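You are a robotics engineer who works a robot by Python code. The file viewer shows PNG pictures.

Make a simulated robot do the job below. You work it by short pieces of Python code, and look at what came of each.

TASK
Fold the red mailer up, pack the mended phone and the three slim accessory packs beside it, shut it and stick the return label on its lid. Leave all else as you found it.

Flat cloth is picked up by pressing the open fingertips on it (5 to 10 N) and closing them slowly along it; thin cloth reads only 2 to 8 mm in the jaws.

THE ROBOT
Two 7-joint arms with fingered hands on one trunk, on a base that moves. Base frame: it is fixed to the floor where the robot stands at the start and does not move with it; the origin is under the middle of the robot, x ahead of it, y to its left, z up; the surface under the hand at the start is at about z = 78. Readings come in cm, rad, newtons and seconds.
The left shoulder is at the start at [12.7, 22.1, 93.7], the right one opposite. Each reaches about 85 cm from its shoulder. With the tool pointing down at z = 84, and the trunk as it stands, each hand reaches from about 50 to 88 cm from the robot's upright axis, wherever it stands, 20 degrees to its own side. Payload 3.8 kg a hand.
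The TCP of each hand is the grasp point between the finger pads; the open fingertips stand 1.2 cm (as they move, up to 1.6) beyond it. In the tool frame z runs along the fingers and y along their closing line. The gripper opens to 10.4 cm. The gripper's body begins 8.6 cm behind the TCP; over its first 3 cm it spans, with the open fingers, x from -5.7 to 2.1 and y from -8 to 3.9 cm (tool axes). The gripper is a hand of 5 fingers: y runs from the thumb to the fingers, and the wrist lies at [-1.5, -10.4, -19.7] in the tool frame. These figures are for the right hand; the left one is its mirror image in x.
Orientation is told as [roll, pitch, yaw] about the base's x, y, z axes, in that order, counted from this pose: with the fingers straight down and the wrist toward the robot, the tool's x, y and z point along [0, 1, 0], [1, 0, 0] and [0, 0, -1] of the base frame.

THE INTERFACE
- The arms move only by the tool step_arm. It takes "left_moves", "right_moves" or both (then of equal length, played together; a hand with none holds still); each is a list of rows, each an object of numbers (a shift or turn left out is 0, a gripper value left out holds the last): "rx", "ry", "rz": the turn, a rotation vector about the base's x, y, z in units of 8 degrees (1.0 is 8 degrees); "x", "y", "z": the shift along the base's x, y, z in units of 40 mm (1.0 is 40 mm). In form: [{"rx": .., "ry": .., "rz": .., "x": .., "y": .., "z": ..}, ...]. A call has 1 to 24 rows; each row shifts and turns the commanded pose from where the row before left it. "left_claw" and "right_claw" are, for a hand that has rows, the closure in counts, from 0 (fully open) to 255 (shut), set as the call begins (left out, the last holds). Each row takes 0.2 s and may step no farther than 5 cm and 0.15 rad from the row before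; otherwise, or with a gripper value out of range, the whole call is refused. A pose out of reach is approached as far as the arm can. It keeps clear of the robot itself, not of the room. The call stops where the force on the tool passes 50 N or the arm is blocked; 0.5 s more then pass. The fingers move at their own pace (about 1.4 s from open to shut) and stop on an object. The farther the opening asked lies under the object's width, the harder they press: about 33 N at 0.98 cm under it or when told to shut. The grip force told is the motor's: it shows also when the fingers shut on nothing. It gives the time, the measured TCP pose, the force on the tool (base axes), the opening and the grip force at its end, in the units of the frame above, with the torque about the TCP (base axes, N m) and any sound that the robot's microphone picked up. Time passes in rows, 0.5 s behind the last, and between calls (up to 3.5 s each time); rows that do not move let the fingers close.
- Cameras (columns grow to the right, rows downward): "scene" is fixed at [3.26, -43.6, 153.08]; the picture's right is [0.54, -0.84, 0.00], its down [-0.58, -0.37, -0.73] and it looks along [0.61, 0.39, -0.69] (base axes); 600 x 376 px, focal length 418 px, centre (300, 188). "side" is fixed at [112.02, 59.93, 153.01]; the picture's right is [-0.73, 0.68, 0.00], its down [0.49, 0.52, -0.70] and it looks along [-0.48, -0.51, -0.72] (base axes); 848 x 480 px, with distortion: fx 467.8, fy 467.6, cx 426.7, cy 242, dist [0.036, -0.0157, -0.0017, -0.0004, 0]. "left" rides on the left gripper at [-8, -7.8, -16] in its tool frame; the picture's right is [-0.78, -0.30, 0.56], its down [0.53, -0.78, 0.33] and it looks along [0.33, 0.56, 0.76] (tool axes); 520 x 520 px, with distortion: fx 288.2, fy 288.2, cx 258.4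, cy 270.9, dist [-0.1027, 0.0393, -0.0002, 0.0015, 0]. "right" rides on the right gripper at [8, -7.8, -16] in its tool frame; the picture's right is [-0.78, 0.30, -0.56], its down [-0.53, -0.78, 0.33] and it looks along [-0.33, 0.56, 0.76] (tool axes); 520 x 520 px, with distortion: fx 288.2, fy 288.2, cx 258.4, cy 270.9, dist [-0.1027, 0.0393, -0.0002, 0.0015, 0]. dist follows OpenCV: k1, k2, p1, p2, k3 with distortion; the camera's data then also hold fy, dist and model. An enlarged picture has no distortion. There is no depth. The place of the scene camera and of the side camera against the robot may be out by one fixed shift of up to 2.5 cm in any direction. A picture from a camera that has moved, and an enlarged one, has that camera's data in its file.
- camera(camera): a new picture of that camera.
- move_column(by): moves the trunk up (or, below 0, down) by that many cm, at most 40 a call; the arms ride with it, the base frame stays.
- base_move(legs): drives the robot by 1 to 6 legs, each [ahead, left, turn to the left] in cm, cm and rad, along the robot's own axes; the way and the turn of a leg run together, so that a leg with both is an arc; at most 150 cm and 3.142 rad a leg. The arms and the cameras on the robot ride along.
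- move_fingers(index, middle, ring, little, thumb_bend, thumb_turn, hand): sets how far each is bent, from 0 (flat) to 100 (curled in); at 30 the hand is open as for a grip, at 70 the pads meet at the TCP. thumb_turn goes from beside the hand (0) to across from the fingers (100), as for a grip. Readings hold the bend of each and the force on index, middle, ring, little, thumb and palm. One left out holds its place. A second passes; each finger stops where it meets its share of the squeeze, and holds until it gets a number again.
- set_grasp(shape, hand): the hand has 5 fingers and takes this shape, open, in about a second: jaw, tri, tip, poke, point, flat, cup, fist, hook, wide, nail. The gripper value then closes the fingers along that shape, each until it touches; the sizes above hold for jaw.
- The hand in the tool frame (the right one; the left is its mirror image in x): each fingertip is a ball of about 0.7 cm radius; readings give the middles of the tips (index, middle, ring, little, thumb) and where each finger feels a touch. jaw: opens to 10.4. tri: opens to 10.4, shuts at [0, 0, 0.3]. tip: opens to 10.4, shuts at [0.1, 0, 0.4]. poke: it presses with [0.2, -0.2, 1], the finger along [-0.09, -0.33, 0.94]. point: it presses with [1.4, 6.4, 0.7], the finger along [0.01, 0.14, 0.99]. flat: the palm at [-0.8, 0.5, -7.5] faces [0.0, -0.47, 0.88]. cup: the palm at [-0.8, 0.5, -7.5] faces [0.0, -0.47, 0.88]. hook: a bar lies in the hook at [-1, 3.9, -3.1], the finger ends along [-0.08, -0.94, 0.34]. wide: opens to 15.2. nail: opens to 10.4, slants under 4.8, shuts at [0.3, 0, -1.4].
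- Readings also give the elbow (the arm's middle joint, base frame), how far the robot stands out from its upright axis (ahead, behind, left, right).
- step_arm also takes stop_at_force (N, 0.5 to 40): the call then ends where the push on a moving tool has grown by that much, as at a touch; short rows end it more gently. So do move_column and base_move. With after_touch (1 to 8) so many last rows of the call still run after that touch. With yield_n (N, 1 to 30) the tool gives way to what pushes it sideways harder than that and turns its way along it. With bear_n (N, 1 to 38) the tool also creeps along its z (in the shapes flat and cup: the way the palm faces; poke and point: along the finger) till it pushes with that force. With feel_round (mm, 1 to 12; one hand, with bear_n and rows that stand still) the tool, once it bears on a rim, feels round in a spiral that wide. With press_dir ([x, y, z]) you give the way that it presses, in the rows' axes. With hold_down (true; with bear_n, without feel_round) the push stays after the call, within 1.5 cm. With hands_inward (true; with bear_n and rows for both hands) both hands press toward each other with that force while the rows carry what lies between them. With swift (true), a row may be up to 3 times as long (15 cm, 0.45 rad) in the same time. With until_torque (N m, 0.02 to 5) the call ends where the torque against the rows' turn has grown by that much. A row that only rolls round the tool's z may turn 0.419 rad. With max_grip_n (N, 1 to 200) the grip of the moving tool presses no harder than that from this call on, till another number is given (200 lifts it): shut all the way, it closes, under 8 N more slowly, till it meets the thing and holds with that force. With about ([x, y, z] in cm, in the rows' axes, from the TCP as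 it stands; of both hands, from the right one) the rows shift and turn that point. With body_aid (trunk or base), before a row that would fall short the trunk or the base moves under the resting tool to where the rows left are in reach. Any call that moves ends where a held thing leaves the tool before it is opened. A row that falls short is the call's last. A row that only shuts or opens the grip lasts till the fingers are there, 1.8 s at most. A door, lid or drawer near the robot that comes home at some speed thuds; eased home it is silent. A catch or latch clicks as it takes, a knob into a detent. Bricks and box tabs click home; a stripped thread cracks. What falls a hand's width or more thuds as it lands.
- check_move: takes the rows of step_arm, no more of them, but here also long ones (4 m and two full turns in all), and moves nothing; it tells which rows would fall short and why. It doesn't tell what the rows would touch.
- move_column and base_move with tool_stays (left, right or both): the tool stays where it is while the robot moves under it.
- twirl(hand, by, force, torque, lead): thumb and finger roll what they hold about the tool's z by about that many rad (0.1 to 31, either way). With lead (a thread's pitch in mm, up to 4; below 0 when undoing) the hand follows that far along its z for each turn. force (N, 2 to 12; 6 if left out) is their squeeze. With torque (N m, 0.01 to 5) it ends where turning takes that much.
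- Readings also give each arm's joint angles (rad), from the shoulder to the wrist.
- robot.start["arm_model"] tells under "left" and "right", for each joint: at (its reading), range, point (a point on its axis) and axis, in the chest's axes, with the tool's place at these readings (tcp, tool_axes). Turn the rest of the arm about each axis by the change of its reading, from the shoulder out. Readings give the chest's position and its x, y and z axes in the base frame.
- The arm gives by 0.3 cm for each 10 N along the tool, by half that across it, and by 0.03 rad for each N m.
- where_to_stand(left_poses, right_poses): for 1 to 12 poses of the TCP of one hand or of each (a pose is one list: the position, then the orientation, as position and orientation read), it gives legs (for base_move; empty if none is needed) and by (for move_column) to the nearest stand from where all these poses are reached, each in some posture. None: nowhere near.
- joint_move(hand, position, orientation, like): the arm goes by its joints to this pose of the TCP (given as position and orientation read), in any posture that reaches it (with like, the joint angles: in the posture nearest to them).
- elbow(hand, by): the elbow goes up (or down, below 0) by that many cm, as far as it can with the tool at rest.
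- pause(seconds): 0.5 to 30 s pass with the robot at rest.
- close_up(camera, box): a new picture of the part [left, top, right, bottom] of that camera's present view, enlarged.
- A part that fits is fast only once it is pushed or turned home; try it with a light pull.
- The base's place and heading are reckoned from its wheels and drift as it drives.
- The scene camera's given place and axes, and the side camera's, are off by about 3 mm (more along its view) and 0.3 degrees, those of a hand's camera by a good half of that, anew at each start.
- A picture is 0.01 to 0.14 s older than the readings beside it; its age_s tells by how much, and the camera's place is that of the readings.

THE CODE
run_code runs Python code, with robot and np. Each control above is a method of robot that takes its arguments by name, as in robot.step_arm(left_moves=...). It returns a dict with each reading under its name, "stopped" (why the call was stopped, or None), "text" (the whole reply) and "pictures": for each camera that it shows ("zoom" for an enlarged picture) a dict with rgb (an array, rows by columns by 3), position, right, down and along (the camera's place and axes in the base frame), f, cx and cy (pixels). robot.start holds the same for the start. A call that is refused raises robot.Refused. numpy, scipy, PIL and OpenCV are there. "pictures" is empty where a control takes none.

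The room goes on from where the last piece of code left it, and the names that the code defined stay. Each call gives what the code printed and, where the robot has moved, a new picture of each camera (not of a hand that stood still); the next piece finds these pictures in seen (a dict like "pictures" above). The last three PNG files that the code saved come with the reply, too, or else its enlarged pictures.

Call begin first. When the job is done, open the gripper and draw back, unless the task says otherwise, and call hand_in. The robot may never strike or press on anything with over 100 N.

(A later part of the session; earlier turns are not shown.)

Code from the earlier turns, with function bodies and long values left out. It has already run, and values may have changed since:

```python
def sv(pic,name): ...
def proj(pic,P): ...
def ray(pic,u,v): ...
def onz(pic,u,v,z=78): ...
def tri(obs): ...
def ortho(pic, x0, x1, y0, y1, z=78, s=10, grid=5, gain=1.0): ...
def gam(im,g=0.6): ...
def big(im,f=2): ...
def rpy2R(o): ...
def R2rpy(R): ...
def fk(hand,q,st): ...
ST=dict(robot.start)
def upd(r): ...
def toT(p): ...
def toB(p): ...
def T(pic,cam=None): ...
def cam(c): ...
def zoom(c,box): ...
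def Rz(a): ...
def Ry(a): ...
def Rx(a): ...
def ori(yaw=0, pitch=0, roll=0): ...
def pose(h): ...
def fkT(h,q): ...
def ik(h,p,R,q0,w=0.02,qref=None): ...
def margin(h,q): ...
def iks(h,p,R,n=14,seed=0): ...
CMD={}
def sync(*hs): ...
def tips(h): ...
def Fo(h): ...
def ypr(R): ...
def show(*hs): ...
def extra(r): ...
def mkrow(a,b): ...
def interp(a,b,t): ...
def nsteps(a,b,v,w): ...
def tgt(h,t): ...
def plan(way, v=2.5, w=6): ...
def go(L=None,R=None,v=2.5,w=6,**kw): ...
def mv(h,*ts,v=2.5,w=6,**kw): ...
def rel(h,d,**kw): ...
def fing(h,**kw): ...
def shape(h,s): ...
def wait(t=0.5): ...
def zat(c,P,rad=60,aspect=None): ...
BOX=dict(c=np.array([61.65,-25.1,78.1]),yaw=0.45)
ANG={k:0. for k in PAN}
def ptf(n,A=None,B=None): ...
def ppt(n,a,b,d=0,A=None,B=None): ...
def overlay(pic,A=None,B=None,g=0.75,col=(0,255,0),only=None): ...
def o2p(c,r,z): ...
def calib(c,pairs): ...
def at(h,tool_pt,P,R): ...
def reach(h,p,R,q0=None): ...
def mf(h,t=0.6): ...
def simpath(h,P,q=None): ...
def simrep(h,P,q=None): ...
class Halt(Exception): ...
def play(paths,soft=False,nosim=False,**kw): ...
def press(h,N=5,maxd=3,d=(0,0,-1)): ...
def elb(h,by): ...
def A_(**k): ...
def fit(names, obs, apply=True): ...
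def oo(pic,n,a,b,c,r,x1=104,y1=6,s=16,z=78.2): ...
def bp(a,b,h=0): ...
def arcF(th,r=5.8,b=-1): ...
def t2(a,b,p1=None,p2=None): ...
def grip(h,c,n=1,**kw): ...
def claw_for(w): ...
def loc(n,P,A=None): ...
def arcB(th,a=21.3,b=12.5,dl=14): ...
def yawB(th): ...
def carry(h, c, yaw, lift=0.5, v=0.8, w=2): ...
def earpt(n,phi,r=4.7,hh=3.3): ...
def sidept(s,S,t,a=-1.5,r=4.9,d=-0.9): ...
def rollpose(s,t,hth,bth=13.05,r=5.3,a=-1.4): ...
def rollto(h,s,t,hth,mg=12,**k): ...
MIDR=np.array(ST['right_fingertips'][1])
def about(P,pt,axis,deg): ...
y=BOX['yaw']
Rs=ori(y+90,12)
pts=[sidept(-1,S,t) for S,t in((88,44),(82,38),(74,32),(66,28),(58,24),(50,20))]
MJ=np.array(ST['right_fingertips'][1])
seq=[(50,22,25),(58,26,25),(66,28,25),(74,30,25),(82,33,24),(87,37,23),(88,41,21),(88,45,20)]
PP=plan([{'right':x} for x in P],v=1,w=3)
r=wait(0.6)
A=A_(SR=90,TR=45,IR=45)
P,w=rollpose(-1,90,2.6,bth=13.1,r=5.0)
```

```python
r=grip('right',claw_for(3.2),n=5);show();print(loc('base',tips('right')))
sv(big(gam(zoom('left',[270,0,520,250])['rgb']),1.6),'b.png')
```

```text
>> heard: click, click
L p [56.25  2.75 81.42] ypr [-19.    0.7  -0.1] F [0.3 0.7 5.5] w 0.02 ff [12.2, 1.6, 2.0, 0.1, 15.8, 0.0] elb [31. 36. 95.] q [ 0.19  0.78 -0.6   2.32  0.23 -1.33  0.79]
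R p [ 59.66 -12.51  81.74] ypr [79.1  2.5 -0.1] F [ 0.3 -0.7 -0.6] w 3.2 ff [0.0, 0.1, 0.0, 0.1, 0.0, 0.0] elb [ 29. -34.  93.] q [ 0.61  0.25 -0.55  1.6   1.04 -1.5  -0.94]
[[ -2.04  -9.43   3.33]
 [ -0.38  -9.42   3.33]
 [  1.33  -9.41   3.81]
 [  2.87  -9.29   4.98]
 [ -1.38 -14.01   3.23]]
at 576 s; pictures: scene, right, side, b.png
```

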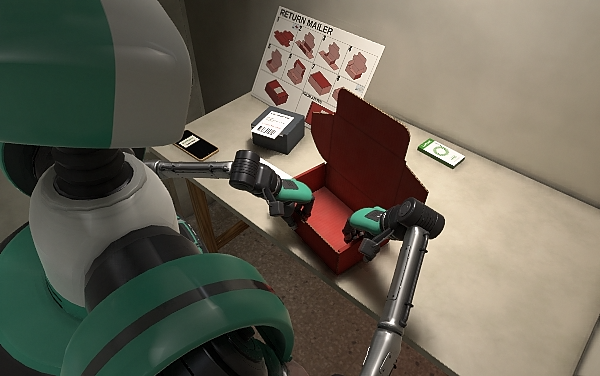

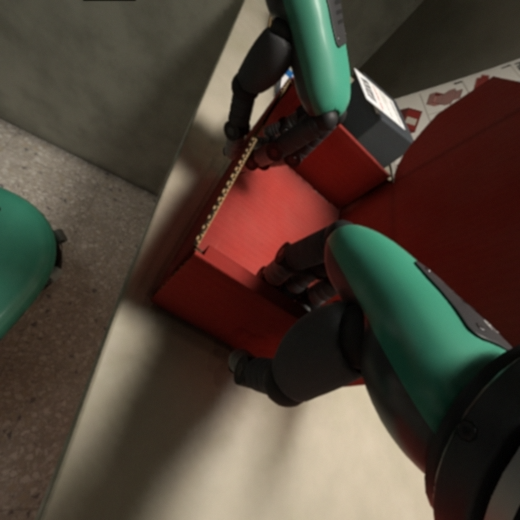

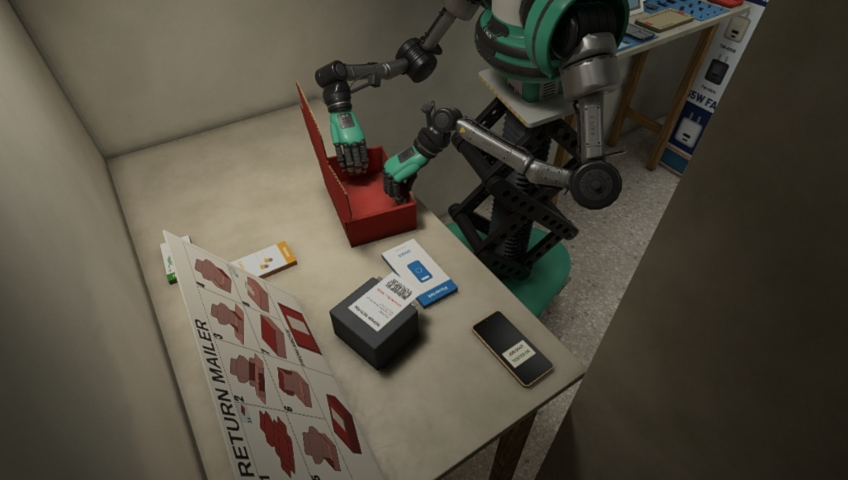

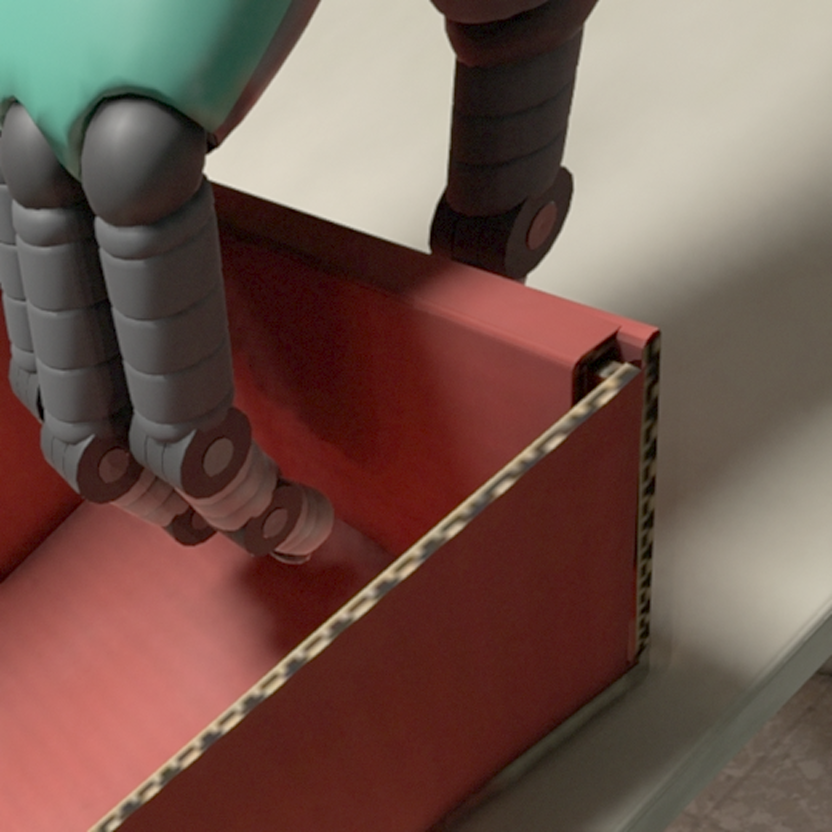

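```python
ANG.update(SR=90,TR=90,IR=90,eFR=90,eBR=90,F=89,B=89)
sync('right')
rel('right',[0,0,8.5],v=1.2)
P=plan([{'right':([53,-24,92],ori(45,3))},{'right':([44,-38,88],ori(10,8))}]);simrep('right',P['right']);play(P)
rel('left',[0,0,0.3],v=.3);sync('left')
carry('left',[64,-20],3,lift=0.4,v=1.2,w=2)
zc=zoom('scene',[290,100,560,360]);zs=zoom('side',[230,50,450,240])
sv(overlay(zs),'a.png');sv(big(overlay(zc),1.5),'c.png');show()
```

```text
sim right err 0.0 elb v -40.4 -35.3 z 92.0 end [  2. -35.  92.] wr zmin 106.1 marg [0.79 0.68 2.11 0.04 1.8  0.36 2.29] q [-0.36  0.38  0.46  2.47  0.85 -1.32 -0.3 ]
L p [ 56.02 -17.91  81.56] ypr [-5.   0.7 -0.5] F [-1.   0.4 -0.3] w 0.02 ff [11.0, 1.6, 1.8, 0.0, 14.5, 0.1] elb [35. 15. 91.] q [ 0.51  0.05 -0.96  1.8  -0.23 -1.66  1.04]
R p [ 44.03 -38.22  88.13] ypr [10.   7.7  0.1] F [-0.5  0.1 -0.1] w 3.2 ff [0.1, 0.0, 0.1, 0.0, 0.0, 0.1] elb [  3. -35.  92.] q [-0.34  0.35  0.47  2.47  0.85 -1.36 -0.33]
at 587 s; pictures: scene, right, left, side, a.png, c.png
```

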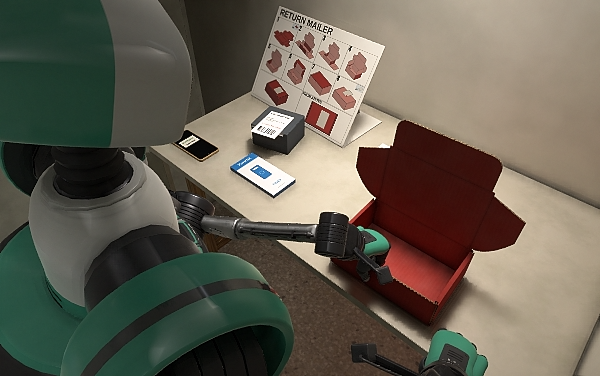

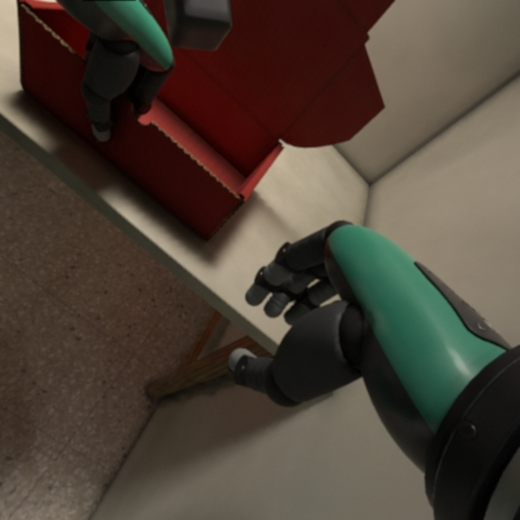

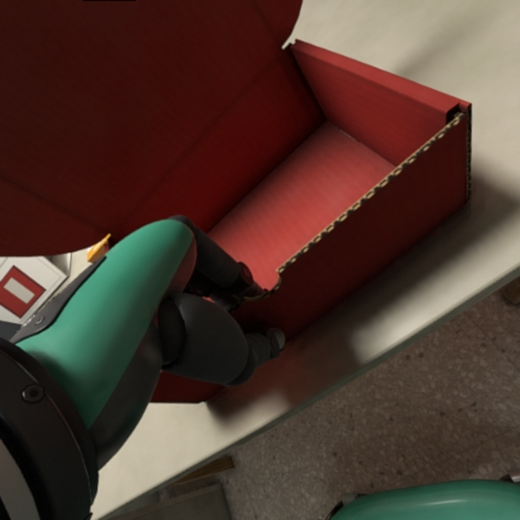

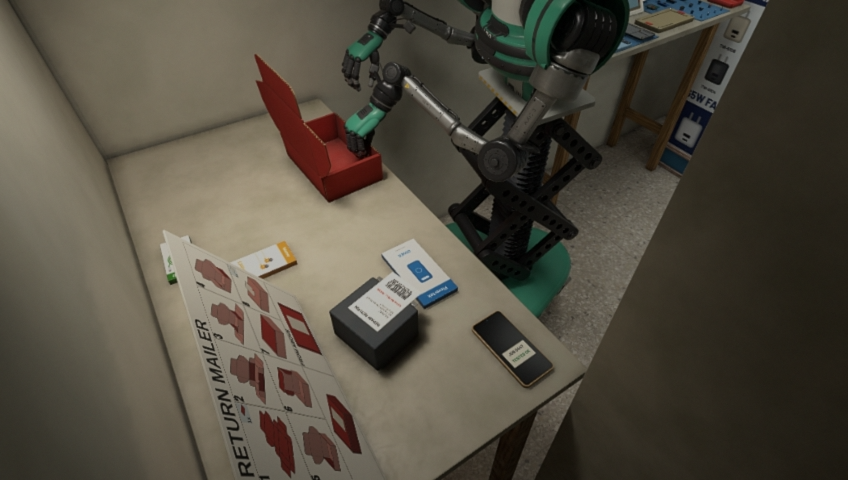

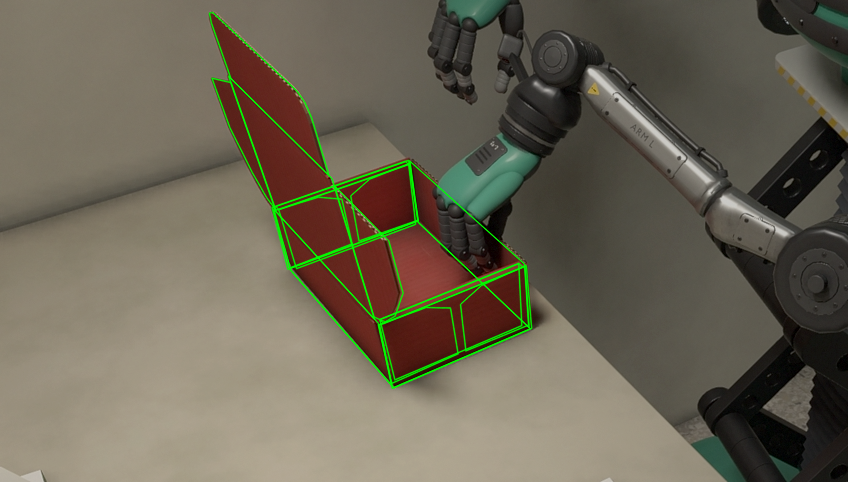

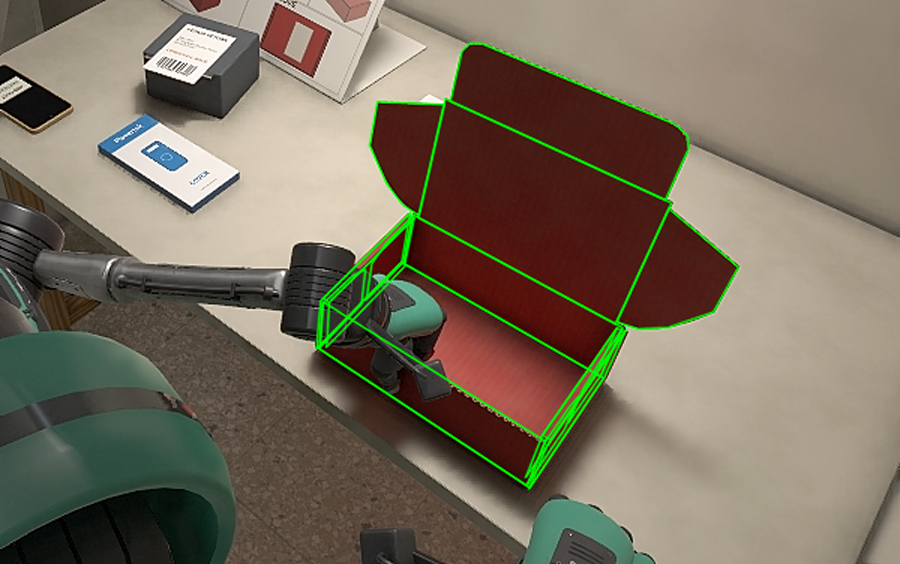

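```python
grip('left',claw_for(4),n=3,max_grip_n=200);sync('left');rel('left',[0,0,8],v=1.2)
P=plan([{'left':([61,-2,91],ori(0,0))},{'left':([62.5,20,91],ori(0,0))},{'left':([60,38,91],ori(2,0))}]);simrep('left',P['left']);play(P,left_claw=0);show('left')
pl=zoom('left',[170,170,400,400]);pl0=cam('left')
sv(ortho(pl0,48,76,8,60,z=78.75,s=18,grid=2),'a.png');sv(ortho(zoom('side',[440,290,600,400]),48,76,32,60,z=78.75,s=30,grid=2,gain=1.6),'b.png');sv(ortho(zoom('scene',[150,115,240,175]),48,76,32,60,z=78.75,s=30,grid=2),'c.png')
```

```text
sim left err 0.0 elb v 13.6 37.7 z 91.7 end [20. 38. 96.] wr zmin 109.3 marg [0.86 0.44 1.69 0.16 2.03 0.12 2.07] q [-0.29  0.63  0.79  2.16  0.83 -1.45  0.05]
L p [60.09 38.23 90.86] ypr [ 1.7 -0.1  0.3] F [0.1 0.7 0.6] w 9.72 ff [0.0, 0.0, 0.0, 0.0, 0.1, 0.0] elb [19. 39. 97.] q [-0.34  0.67  0.79  2.16  0.86 -1.41  0.08]
at 598 s; pictures: scene, left, side, a.png, b.png, c.png
```

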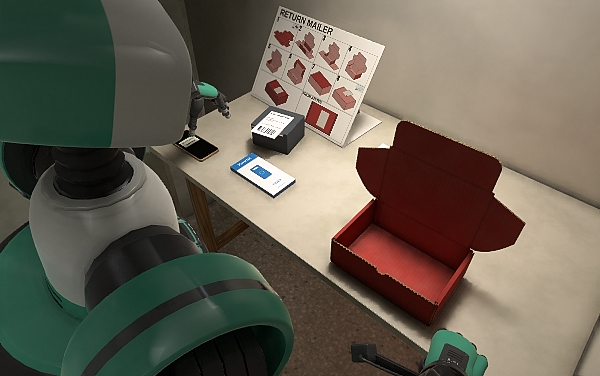

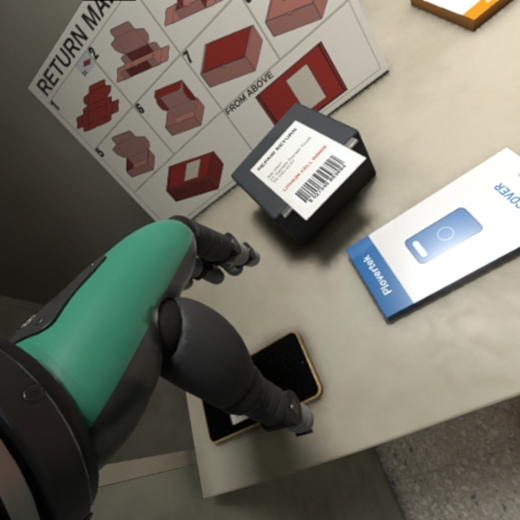

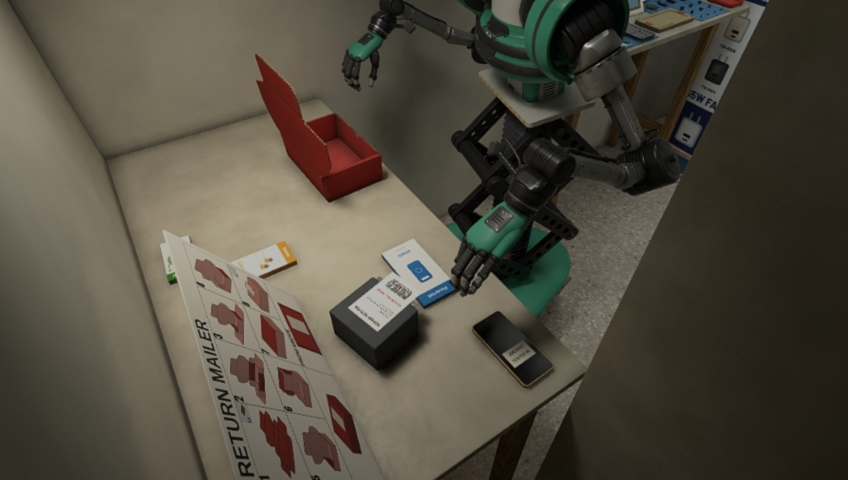

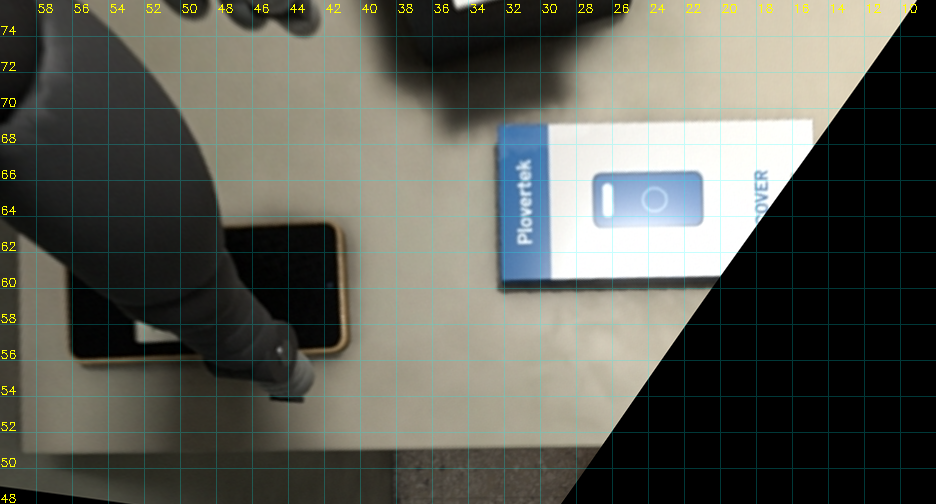

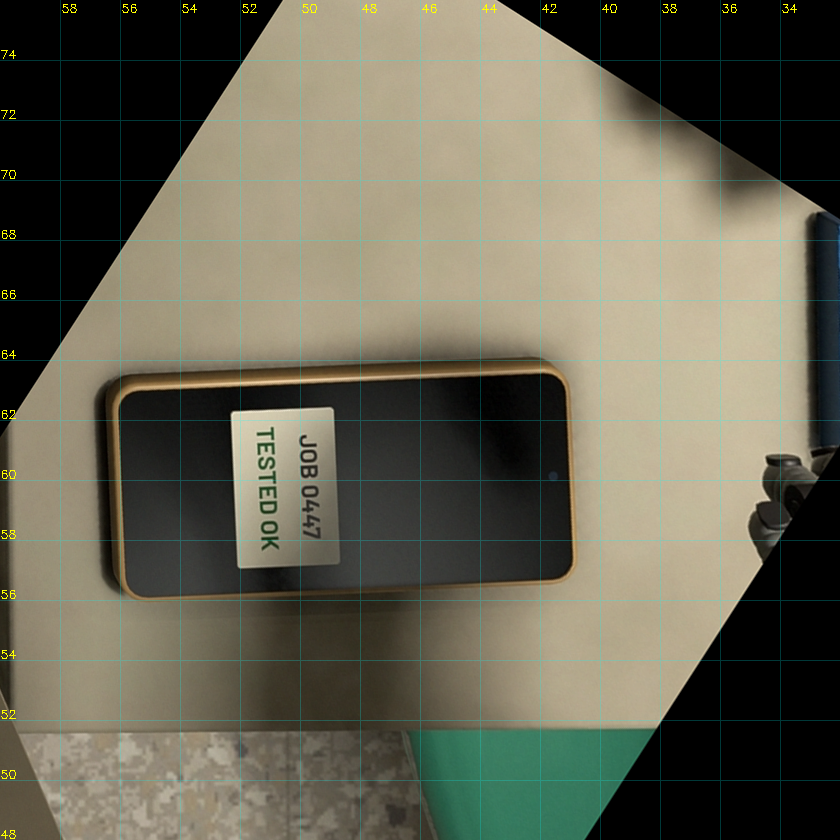

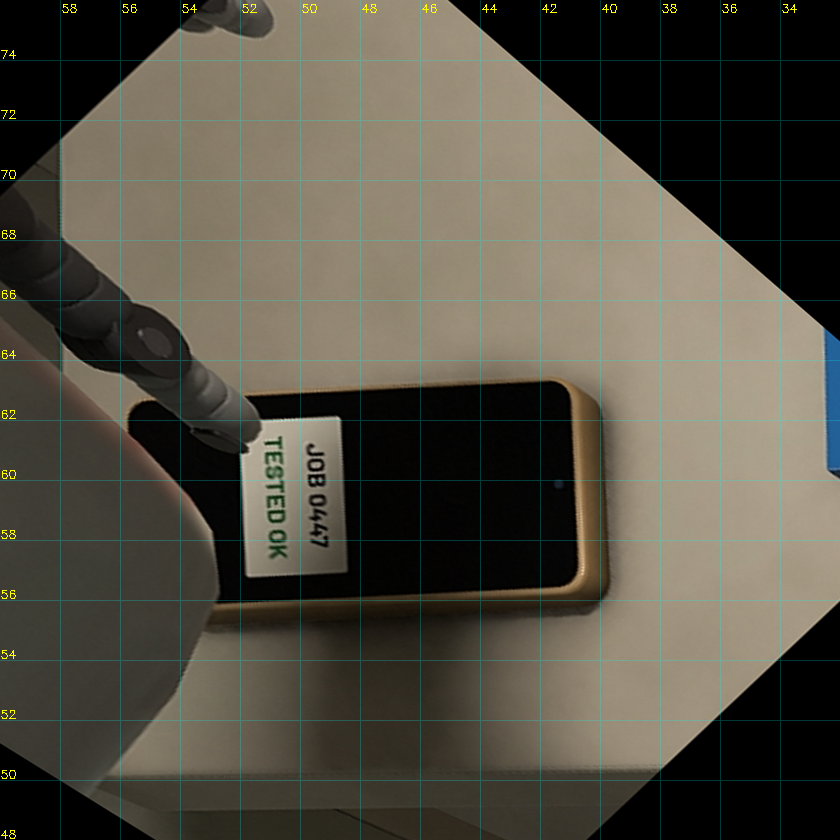

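```python
Rph=ori(2.4,0.6)
grip('left',claw_for(9.0),n=2);sync('left')
P=plan([{'left':([59.85,48.3,86],Rph)},{'left':[59.85,48.3,80.6]}],v=1.5);simrep('left',P['left']);play(P);wait(0.5);show('left')
e=CMD['left'][0]-pose('left')[0];print('err',e)
mv('left',CMD['left'][0]+[e[0],e[1],0]);CMD['left']=(CMD['left'][0]-[e[0],e[1],0],CMD['left'][1])
r=mv('left',[59.85,48.3,78.5],v=0.2,stop_at_force=2,soft=True);print(r['stopped']);show('left');print(tips('left'))
sv(gam(zat('side',[60,48,80],32)['rgb']),'a.png');sv(big(gam(zoom('left',[150,180,430,460])['rgb']),1.6),'b.png')
```

```text
sim left err 0.03 elb v 37.5 38.8 z 95.9 end [19. 38. 96.] wr zmin 100.2 marg [0.79 1.01 1.68 0.39 1.9  0.62 2.71] q [-0.34  0.6   0.81  1.76  0.93 -1.14 -0.29]
L p [59.97 48.2  80.45] ypr [2.6 0.5 0. ] F [ 0.3 -0.  -0.4] w 9.09 ff [0.0, 0.0, 0.1, 0.0, 0.0, 0.1] elb [19. 38. 96.] q [-0.34  0.6   0.81  1.76  0.93 -1.14 -0.28]
err [-0.12  0.1   0.15]
stopped in row 10 (left hand): the force on the tool changed by as much as was asked; the commanded pose now lies on the row's line, as far along as the tool got
L p [59.93 48.39 79.08] ypr [ 2.6  0.6 -0. ] F [-0.3  0.2  0. ] w 8.73 ff [0.0, 0.7, 0.0, 0.1, 0.0, 0.1] elb [19. 37. 95.] q [-0.34  0.59  0.79  1.73  0.92 -1.11 -0.3 ]
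[[65.15 48.01 78.69]
 [65.08 49.7  78.73]
 [65.11 51.38 79.12]
 [64.87 52.91 80.81]
 [54.7  48.15 78.74]]
at 607 s; pictures: scene, left, side, a.png, b.png
```

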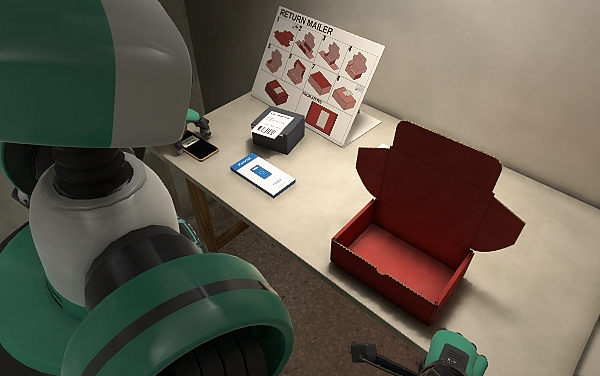

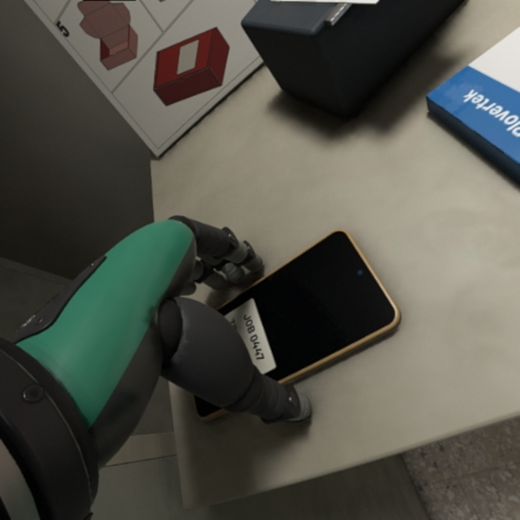

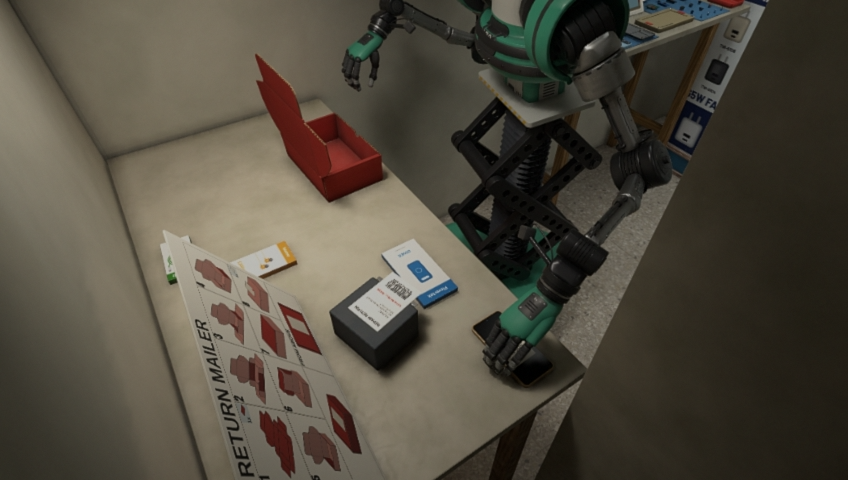

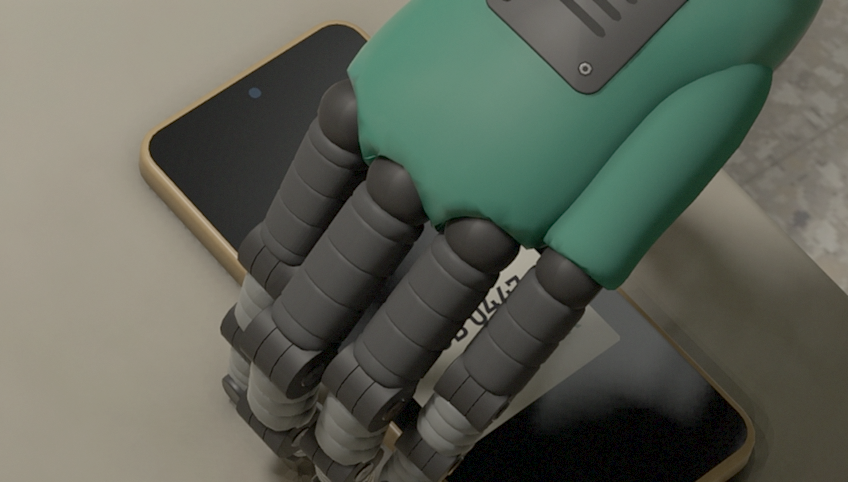

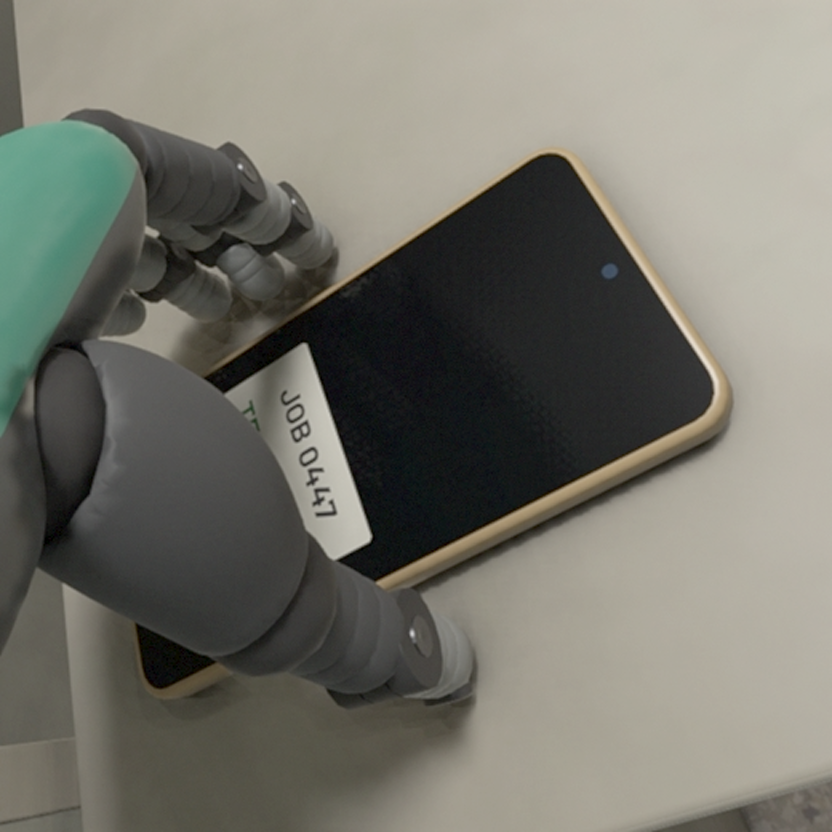

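```python
grip('left',255,n=2,max_grip_n=16);wait(0.5);show('left');print(tips('left'),ST.get('left_touch'))
rel('left',[0,0,1.5],v=0.3);r=wait(1.5);show('left');print(toT(r['left_mean force']),ST.get('left_touch'))
sv(gam(zat('side',[60,48,80],40)['rgb']),'a.png');sv(big(gam(zoom('left',[150,180,430,460])['rgb']),1.6),'b.png')
```

```text
L p [59.88 48.34 79.09] ypr [ 2.6  0.6 -0. ] F [-0.4 -0.8  1.6] w 6.68 ff [8.1, 5.7, 1.7, 0.0, 15.8, 0.0] elb [19. 37. 95.] q [-0.34  0.59  0.79  1.73  0.92 -1.11 -0.31]
[[64.   47.95 78.73]
 [63.86 49.65 78.77]
 [63.74 51.37 79.03]
 [63.37 52.66 80.34]
 [55.81 48.17 78.79]] [[-0.62, 3.67, 0.39], [1.13, 3.76, 0.42], [2.77, 3.64, 0.39], None, [-0.01, -3.65, 0.2]]
L p [59.72 48.27 80.68] ypr [2.6 0.5 0. ] F [ 0.5  0.4 -0.9] w 6.6 ff [9.9, 4.9, 1.7, 0.0, 15.9, 0.1] elb [19. 37. 96.] q [-0.34  0.6   0.81  1.76  0.93 -1.14 -0.28]
[-0.09 -0.01 -1.76] [[-0.5, 3.68, 0.38], [1.13, 3.67, 0.54], [2.86, 3.7, 0.71], None, [-0.01, -3.62, 0.26]]
at 612 s; pictures: scene, left, side, a.png, b.png
```

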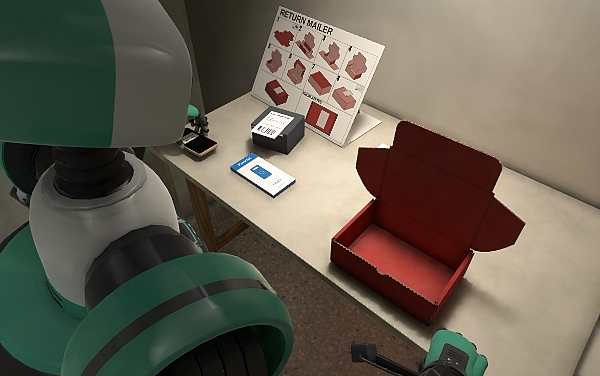

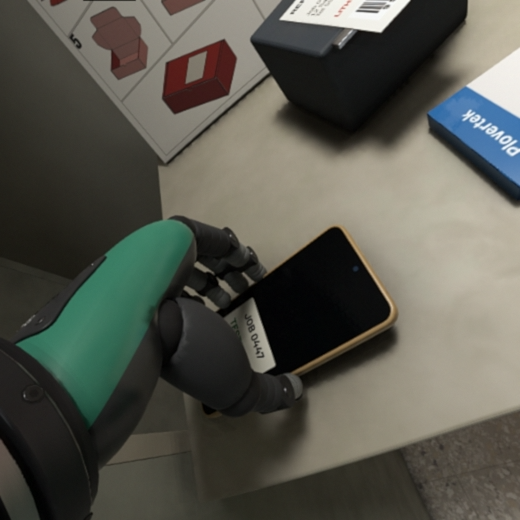

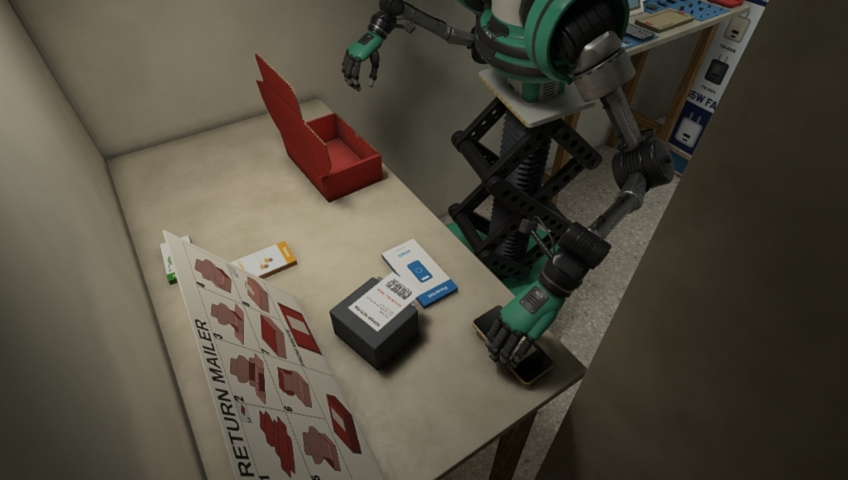

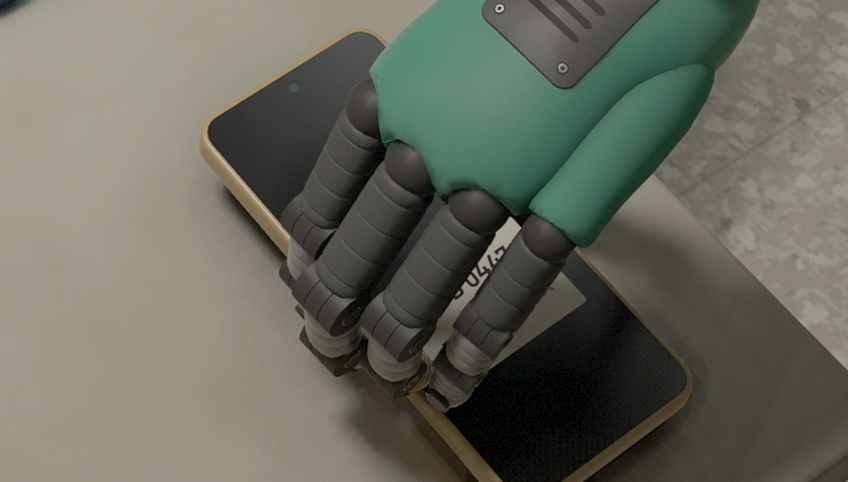

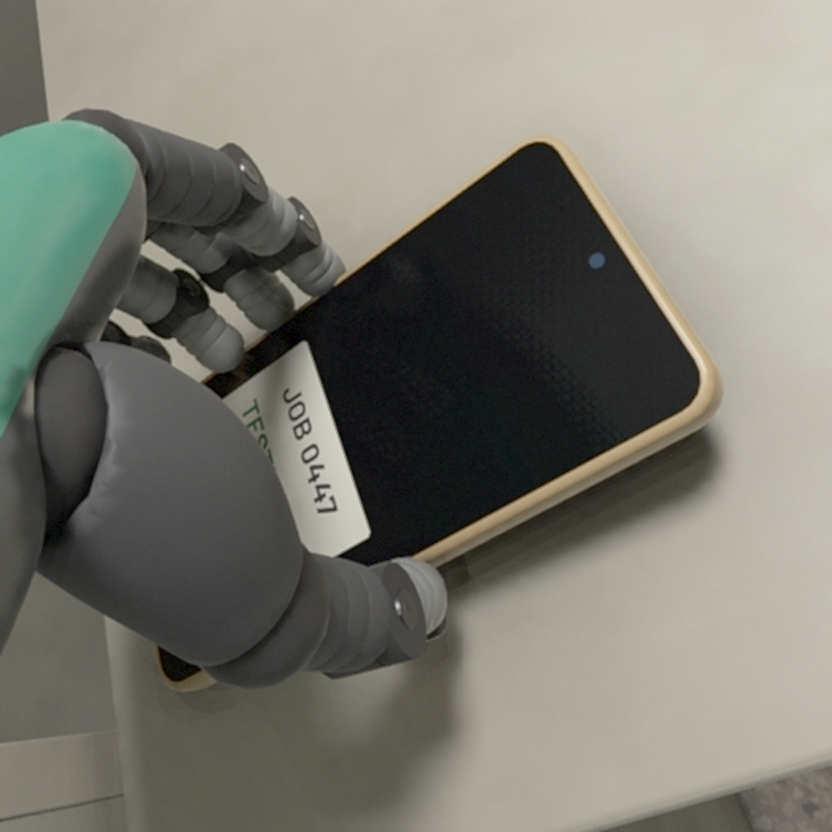

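```python
show('left','right')
import inspect
print(BOX, ANG)
p1=cam('scene'); p2=cam('side'); p3=cam('left')
sv(p1['rgb'],'a.png'); sv(p2['rgb'],'b.png'); sv(p3['rgb'],'c.png')
```

```text
L p [59.72 48.27 80.68] ypr [2.6 0.5 0. ] F [ 0.5  0.4 -0.9] w 6.6 ff [9.9, 4.9, 1.7, 0.0, 15.9, 0.1] elb [19. 37. 96.] q [-0.34  0.6   0.81  1.76  0.93 -1.14 -0.28]
R p [ 44.04 -38.19  88.14] ypr [10.   7.7  0.1] F [-0.9  1.1 -0.4] w 3.2 ff [0.0, 0.0, 0.0, 0.1, 0.0, 0.0] elb [  2. -35.  92.] q [-0.34  0.35  0.47  2.47  0.85 -1.36 -0.33]
{'c': array([ 64. , -20. ,  78.1]), 'yaw': 3} {'base': 0.0, 'F': 89, 'B': 89, 'lid': -3.5, 'tuck': 0.0, 'eFL': 90, 'eBL': 90, 'dL': 9, 'SL': 90, 'TL': 90, 'IL': 90, 'eFR': 90, 'eBR': 90, 'dR': 0.0, 'SR': 90, 'TR': 90, 'IR': 90}
at 612 s; pictures: a.png, b.png, c.png
```

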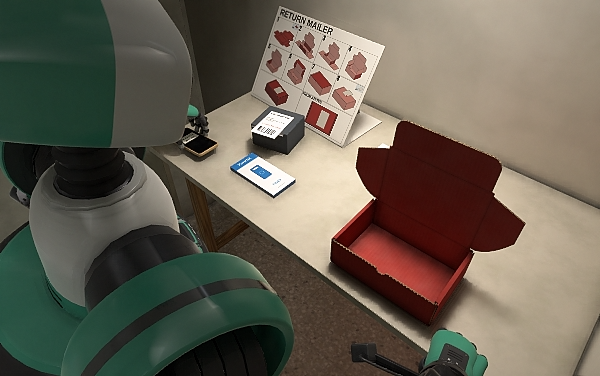

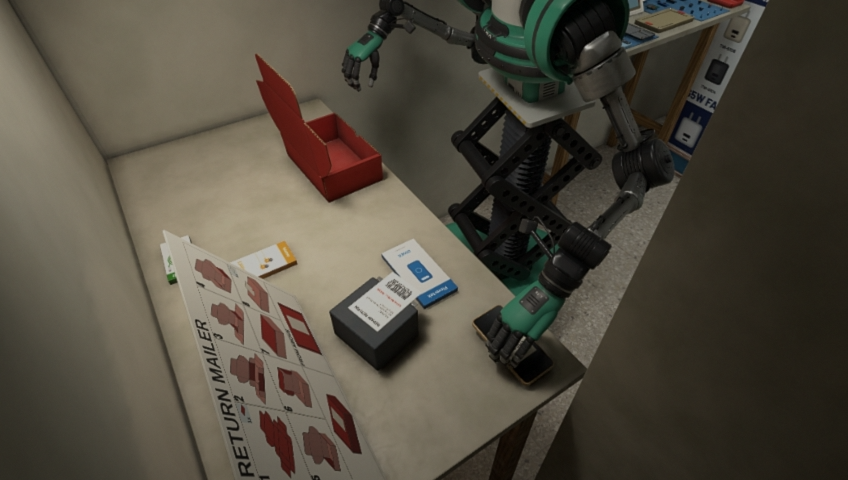

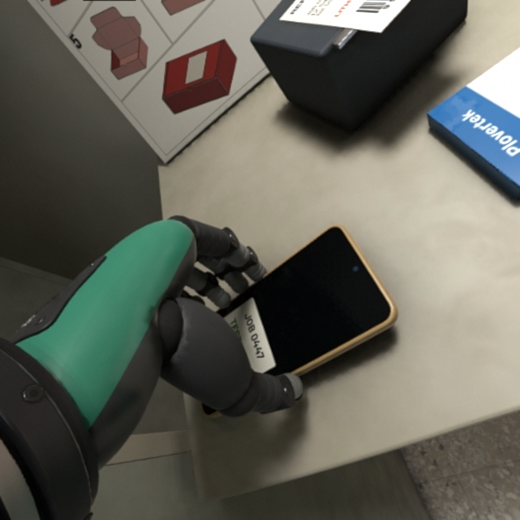

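```python
R0=ori(2.6,0.5); R3=ori(3,0)
P=plan([{'left':([59.9,47.5,84],R0)},{'left':([61,44,90.5],R0)},{'left':([63.5,20,90.5],R3)},{'left':([64,-20.3,90.5],R3)}],v=1.5,w=3)
print(len(P['left']))
print(simrep('left',P['left']))
print(reach('left',[64,-20.3,79.4],R3))
```

```text
52
sim left err 0.02 elb v 8.2 39.5 z 93.2 end [42.  8. 97.] wr zmin 101.3 marg [0.8  0.28 1.7  0.2  1.93 0.13 1.91] q [ 0.84 -0.12 -0.87  1.53 -0.12 -1.82  1.09]
[ 0.84 -0.12 -0.87  1.53 -0.12 -1.82  1.09]
left err 0.0 q [ 0.44 -0.36 -0.57  1.38 -0.62 -1.44  0.88] marg 0.04 elb [31.63  4.15 92.7 ] wr [ 53.29 -19.84  99.03]
[ 0.44 -0.36 -0.57  1.38 -0.62 -1.44  0.88]
at 612 s; pictures: none, as the robot has not moved
```

```python
P=plan([{'left':([59.9,47.5,84],R0)},{'left':([61,44,90.5],R0)}],v=1.0,w=3)
play(P); show('left')
P=plan([{'left':([63.5,20,90.5],R3)},{'left':([64,-19.5,90.5],R3)}],v=1.5,w=3)
play(P); show('left')
sv(zoom('side',[230,30,450,240])['rgb'],'a.png'); sv(zoom('scene',[290,80,560,360])['rgb'],'b.png')
```

```text
L p [60.99 43.86 90.7 ] ypr [2.7 0.5 0. ] F [-0.5 -1.  -1.8] w 6.66 ff [9.3, 4.8, 2.3, 0.0, 15.9, 0.0] elb [21. 39. 98.] q [-0.32  0.7   0.87  1.99  0.93 -1.37 -0.05]
  >> stopped in row 20 (left hand): the held thing left the tool; the commanded pose is now the measured one
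L p [ 63.87 -18.86  90.72] ypr [5.2 0.7 0. ] F [-0.5  0.   0. ] w 3.07 ff [0.1, 0.0, 0.0, 0.0, 0.0, 0.0] elb [44. 11. 98.] q [ 0.92 -0.01 -0.96  1.59  0.03 -1.84  1.19]
Traceback (most recent call last):
  File "code79", line 4, in <module>
    play(P); show('left')
    ~~~~^^^
  File "code16", line 42, in play
    show(*paths.keys());raise Halt(r['stopped'])
                        ^^^^^^^^^^^^^^^^^^^^^^^^
Halt: stopped in row 20 (left hand): the held thing left the tool; the commanded pose is now the measured one
at 625 s; pictures: scene, left, side
```

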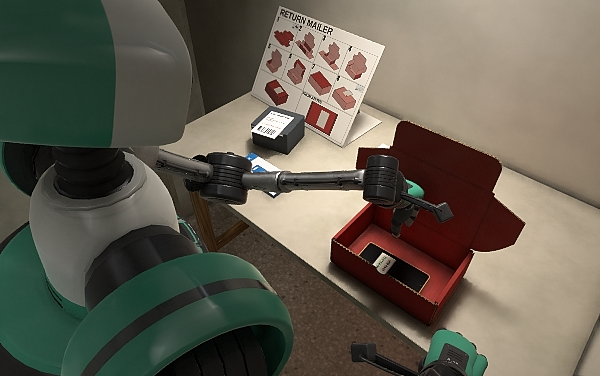

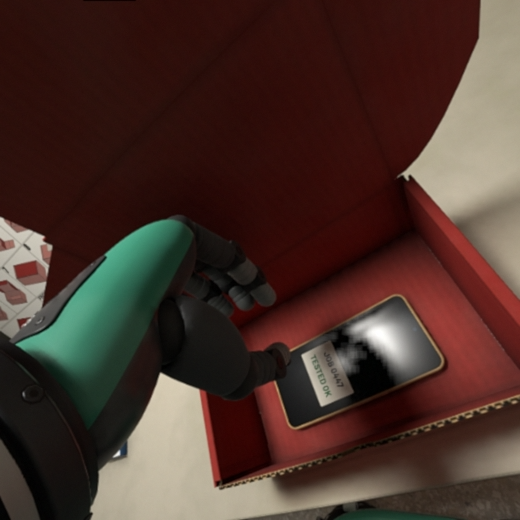

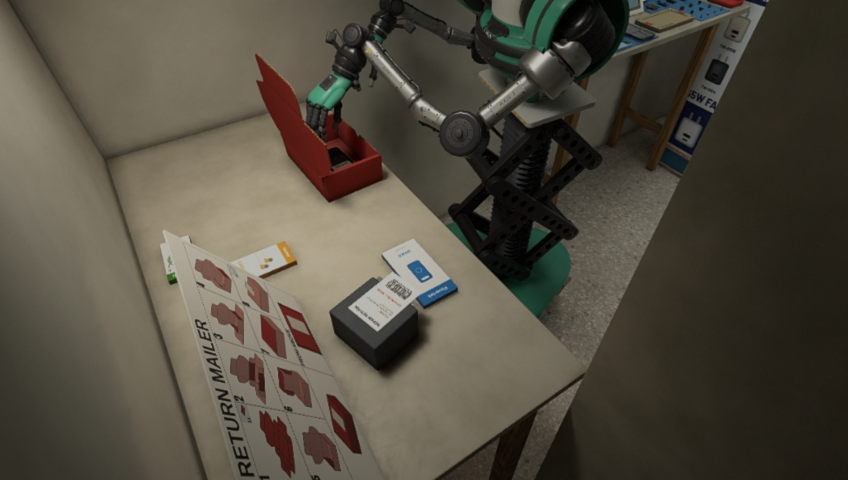

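```python
print(ST.get('text') if isinstance(ST,dict) else ST)
print(list(ST.keys()))
z1=zoom('left',[250,260,470,460]); sv(z1['rgb'],'a.png')
z2=zoom('scene',[320,180,480,330]); sv(z2['rgb'],'b.png')
p=cam('left'); sv(overlay(p),'c.png')
```

```text
clock: 0.0
left_position: [41.82, 24.36, 103.65]
left_orientation: [0.001, 0.0, 0.001]
left_ft_force: [1.2, 0.8, 0.3]
left_torque: [-0.01, -0.01, 0.0]
left_gripper_width: 10.38
left_gripper_force: 0.1
left_shape: jaw
left_bend: [30.0, 30.0, 30.0, 30.0, 30.0, 97.0]
left_finger forces: [0.0, 0.1, 0.1, 0.1, 0.0, 0.0]
left_fingertips: [[-0.5, 5.82, 0.29], [1.06, 5.9, 0.44], [2.79, 6.0, -0.01], [4.3, 5.64, -1.91], [0.01, -5.91, 0.27]]
left_joint angles: [2.36, 1.178, -0.853, 2.133, 1.726, -2.011, 0.949]
left_elbow: [24.47, 48.38, 100.13]
right_position: [45.49, -19.22, 105.76]
right_orientation: [0.001, 0.001, 0.001]
right_ft_force: [-0.1, 0.3, 0.3]
right_torque: [0.01, -0.01, 0.0]
right_gripper_width: 10.37
right_gripper_force: 0.1
right_shape: jaw
right_bend: [30.0, 30.0, 30.0, 30.0, 30.0, 97.0]
right_finger forces: [0.1, 0.1, 0.0, 0.1, 0.0, 0.0]
right_fingertips: [[0.63, 5.81, 0.32], [-1.12, 5.93, 0.37], [-2.84, 5.91, 0.02], [-4.23, 5.69, -1.9], [0.03, -5.9, 0.24]]
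right_joint angles: [2.445, 0.949, -0.977, 1.988, 1.641, -2.011, 1.021]
right_elbow: [29.2, -44.41, 103.27]
trunk travel left (down, up): [-5.0, 40.6]
robot x, y, heading: [-0.12, 0.24, 0.0]
stands out: [53.1, 32.8, 55.8, 52.1]
chest position: [9.08, -0.06, 95.35]
chest axes: [[0.9097, 0.0, -0.4153], [0.0, 1.0, 0.0], [0.4153, 0.0, 0.9097]]
['stopped', 'text', 'clock', 'left_position', 'left_orientation', 'left_ft_force', 'left_torque', 'left_gripper_width', 'left_gripper_force', 'left_shape', 'left_bend', 'left_finger forces', 'left_fingertips', 'left_joint angles', 'left_elbow', 'right_position', 'right_orientation', 'right_ft_force', 'right_torque', 'right_gripper_width', 'right_gripper_force', 'right_shape', 'right_bend', 'right_finger forces', 'right_fingertips', 'right_joint angles', 'right_elbow', 'trunk travel left (down, up)', 'robot x, y, heading', 'stands out', 'chest position', 'chest axes', 'pictures', 'arm_model', "left joints allow a turn about the tool's z of", "right joints allow a turn about the tool's z of", 'left_mean force', 'right_mean force', 'stopped in row 10 (right hand)', 'the right forearm leant on something, up to 29 N', 'stops so far', 'stopped in row 6 (right hand)', 'left_touch', 'stopped in row 9 (left hand)', 'the right forearm leant on something, up to 17 N', 'stopped in row 2 (right hand)', 'the right forearm leant on something, up to 5 N', 'right_touch', 'stopped in row 6 (left hand)', 'stopped in row 12 (right hand)', 'stopped in row 4 (right hand)', 'stopped in row 7 (left hand)', 'heard', 'stopped in row 3 (left hand)', 'stopped in row 2 (left hand)', 'stopped in row 10 (left hand)', 'stopped in row 20 (left hand)']
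at 626 s; pictures: a.png, b.png, c.png
```

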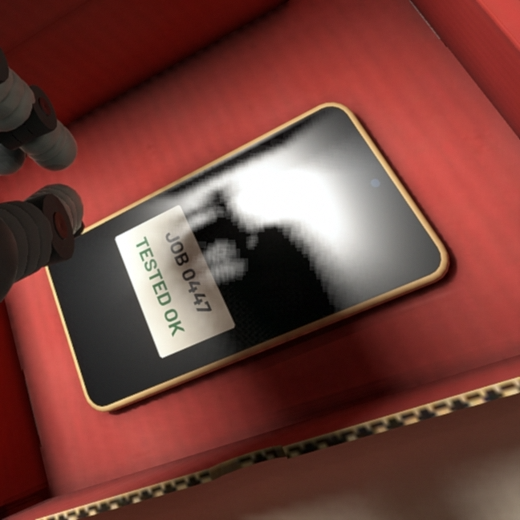

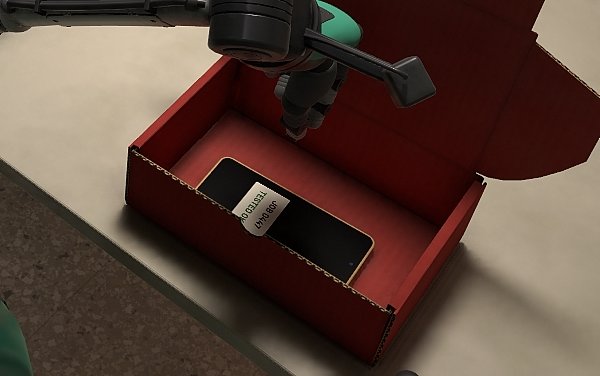

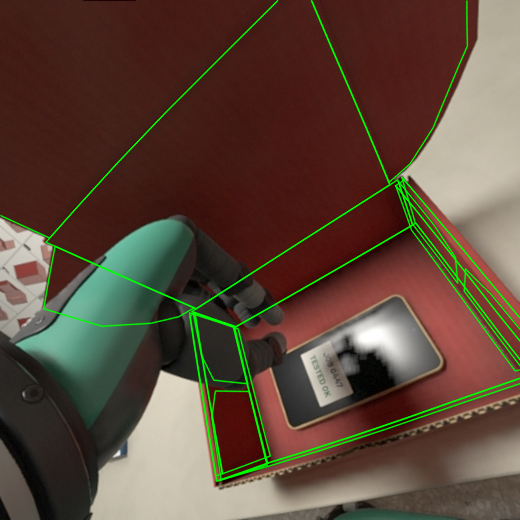

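```python
print(ST.get('heard'))
for (c,r) in [(330,100),(452,268),(100,415),(40,255)]:
    P_=onz(z1,c,r,79.2); print(np.round(P_,2), np.round(loc('base',P_),2))
ps=cam('side')
sv(ortho(zoom('side',[140,200,480,400]),50,115,-20,45,z=79,s=12,grid=5,gain=1.2),'a.png')
```

```text
click, click
[ 66.22 -26.76  79.2 ] [ 1.86 -6.87  1.1 ]
[ 59.11 -27.6   79.2 ] [-5.28 -7.33  1.1 ]
[ 57.75 -12.89  79.2 ] [-5.87  7.42  1.1 ]
[ 64.89 -11.84  79.2 ] [1.32 8.1  1.1 ]
at 626 s; pictures: a.png
```

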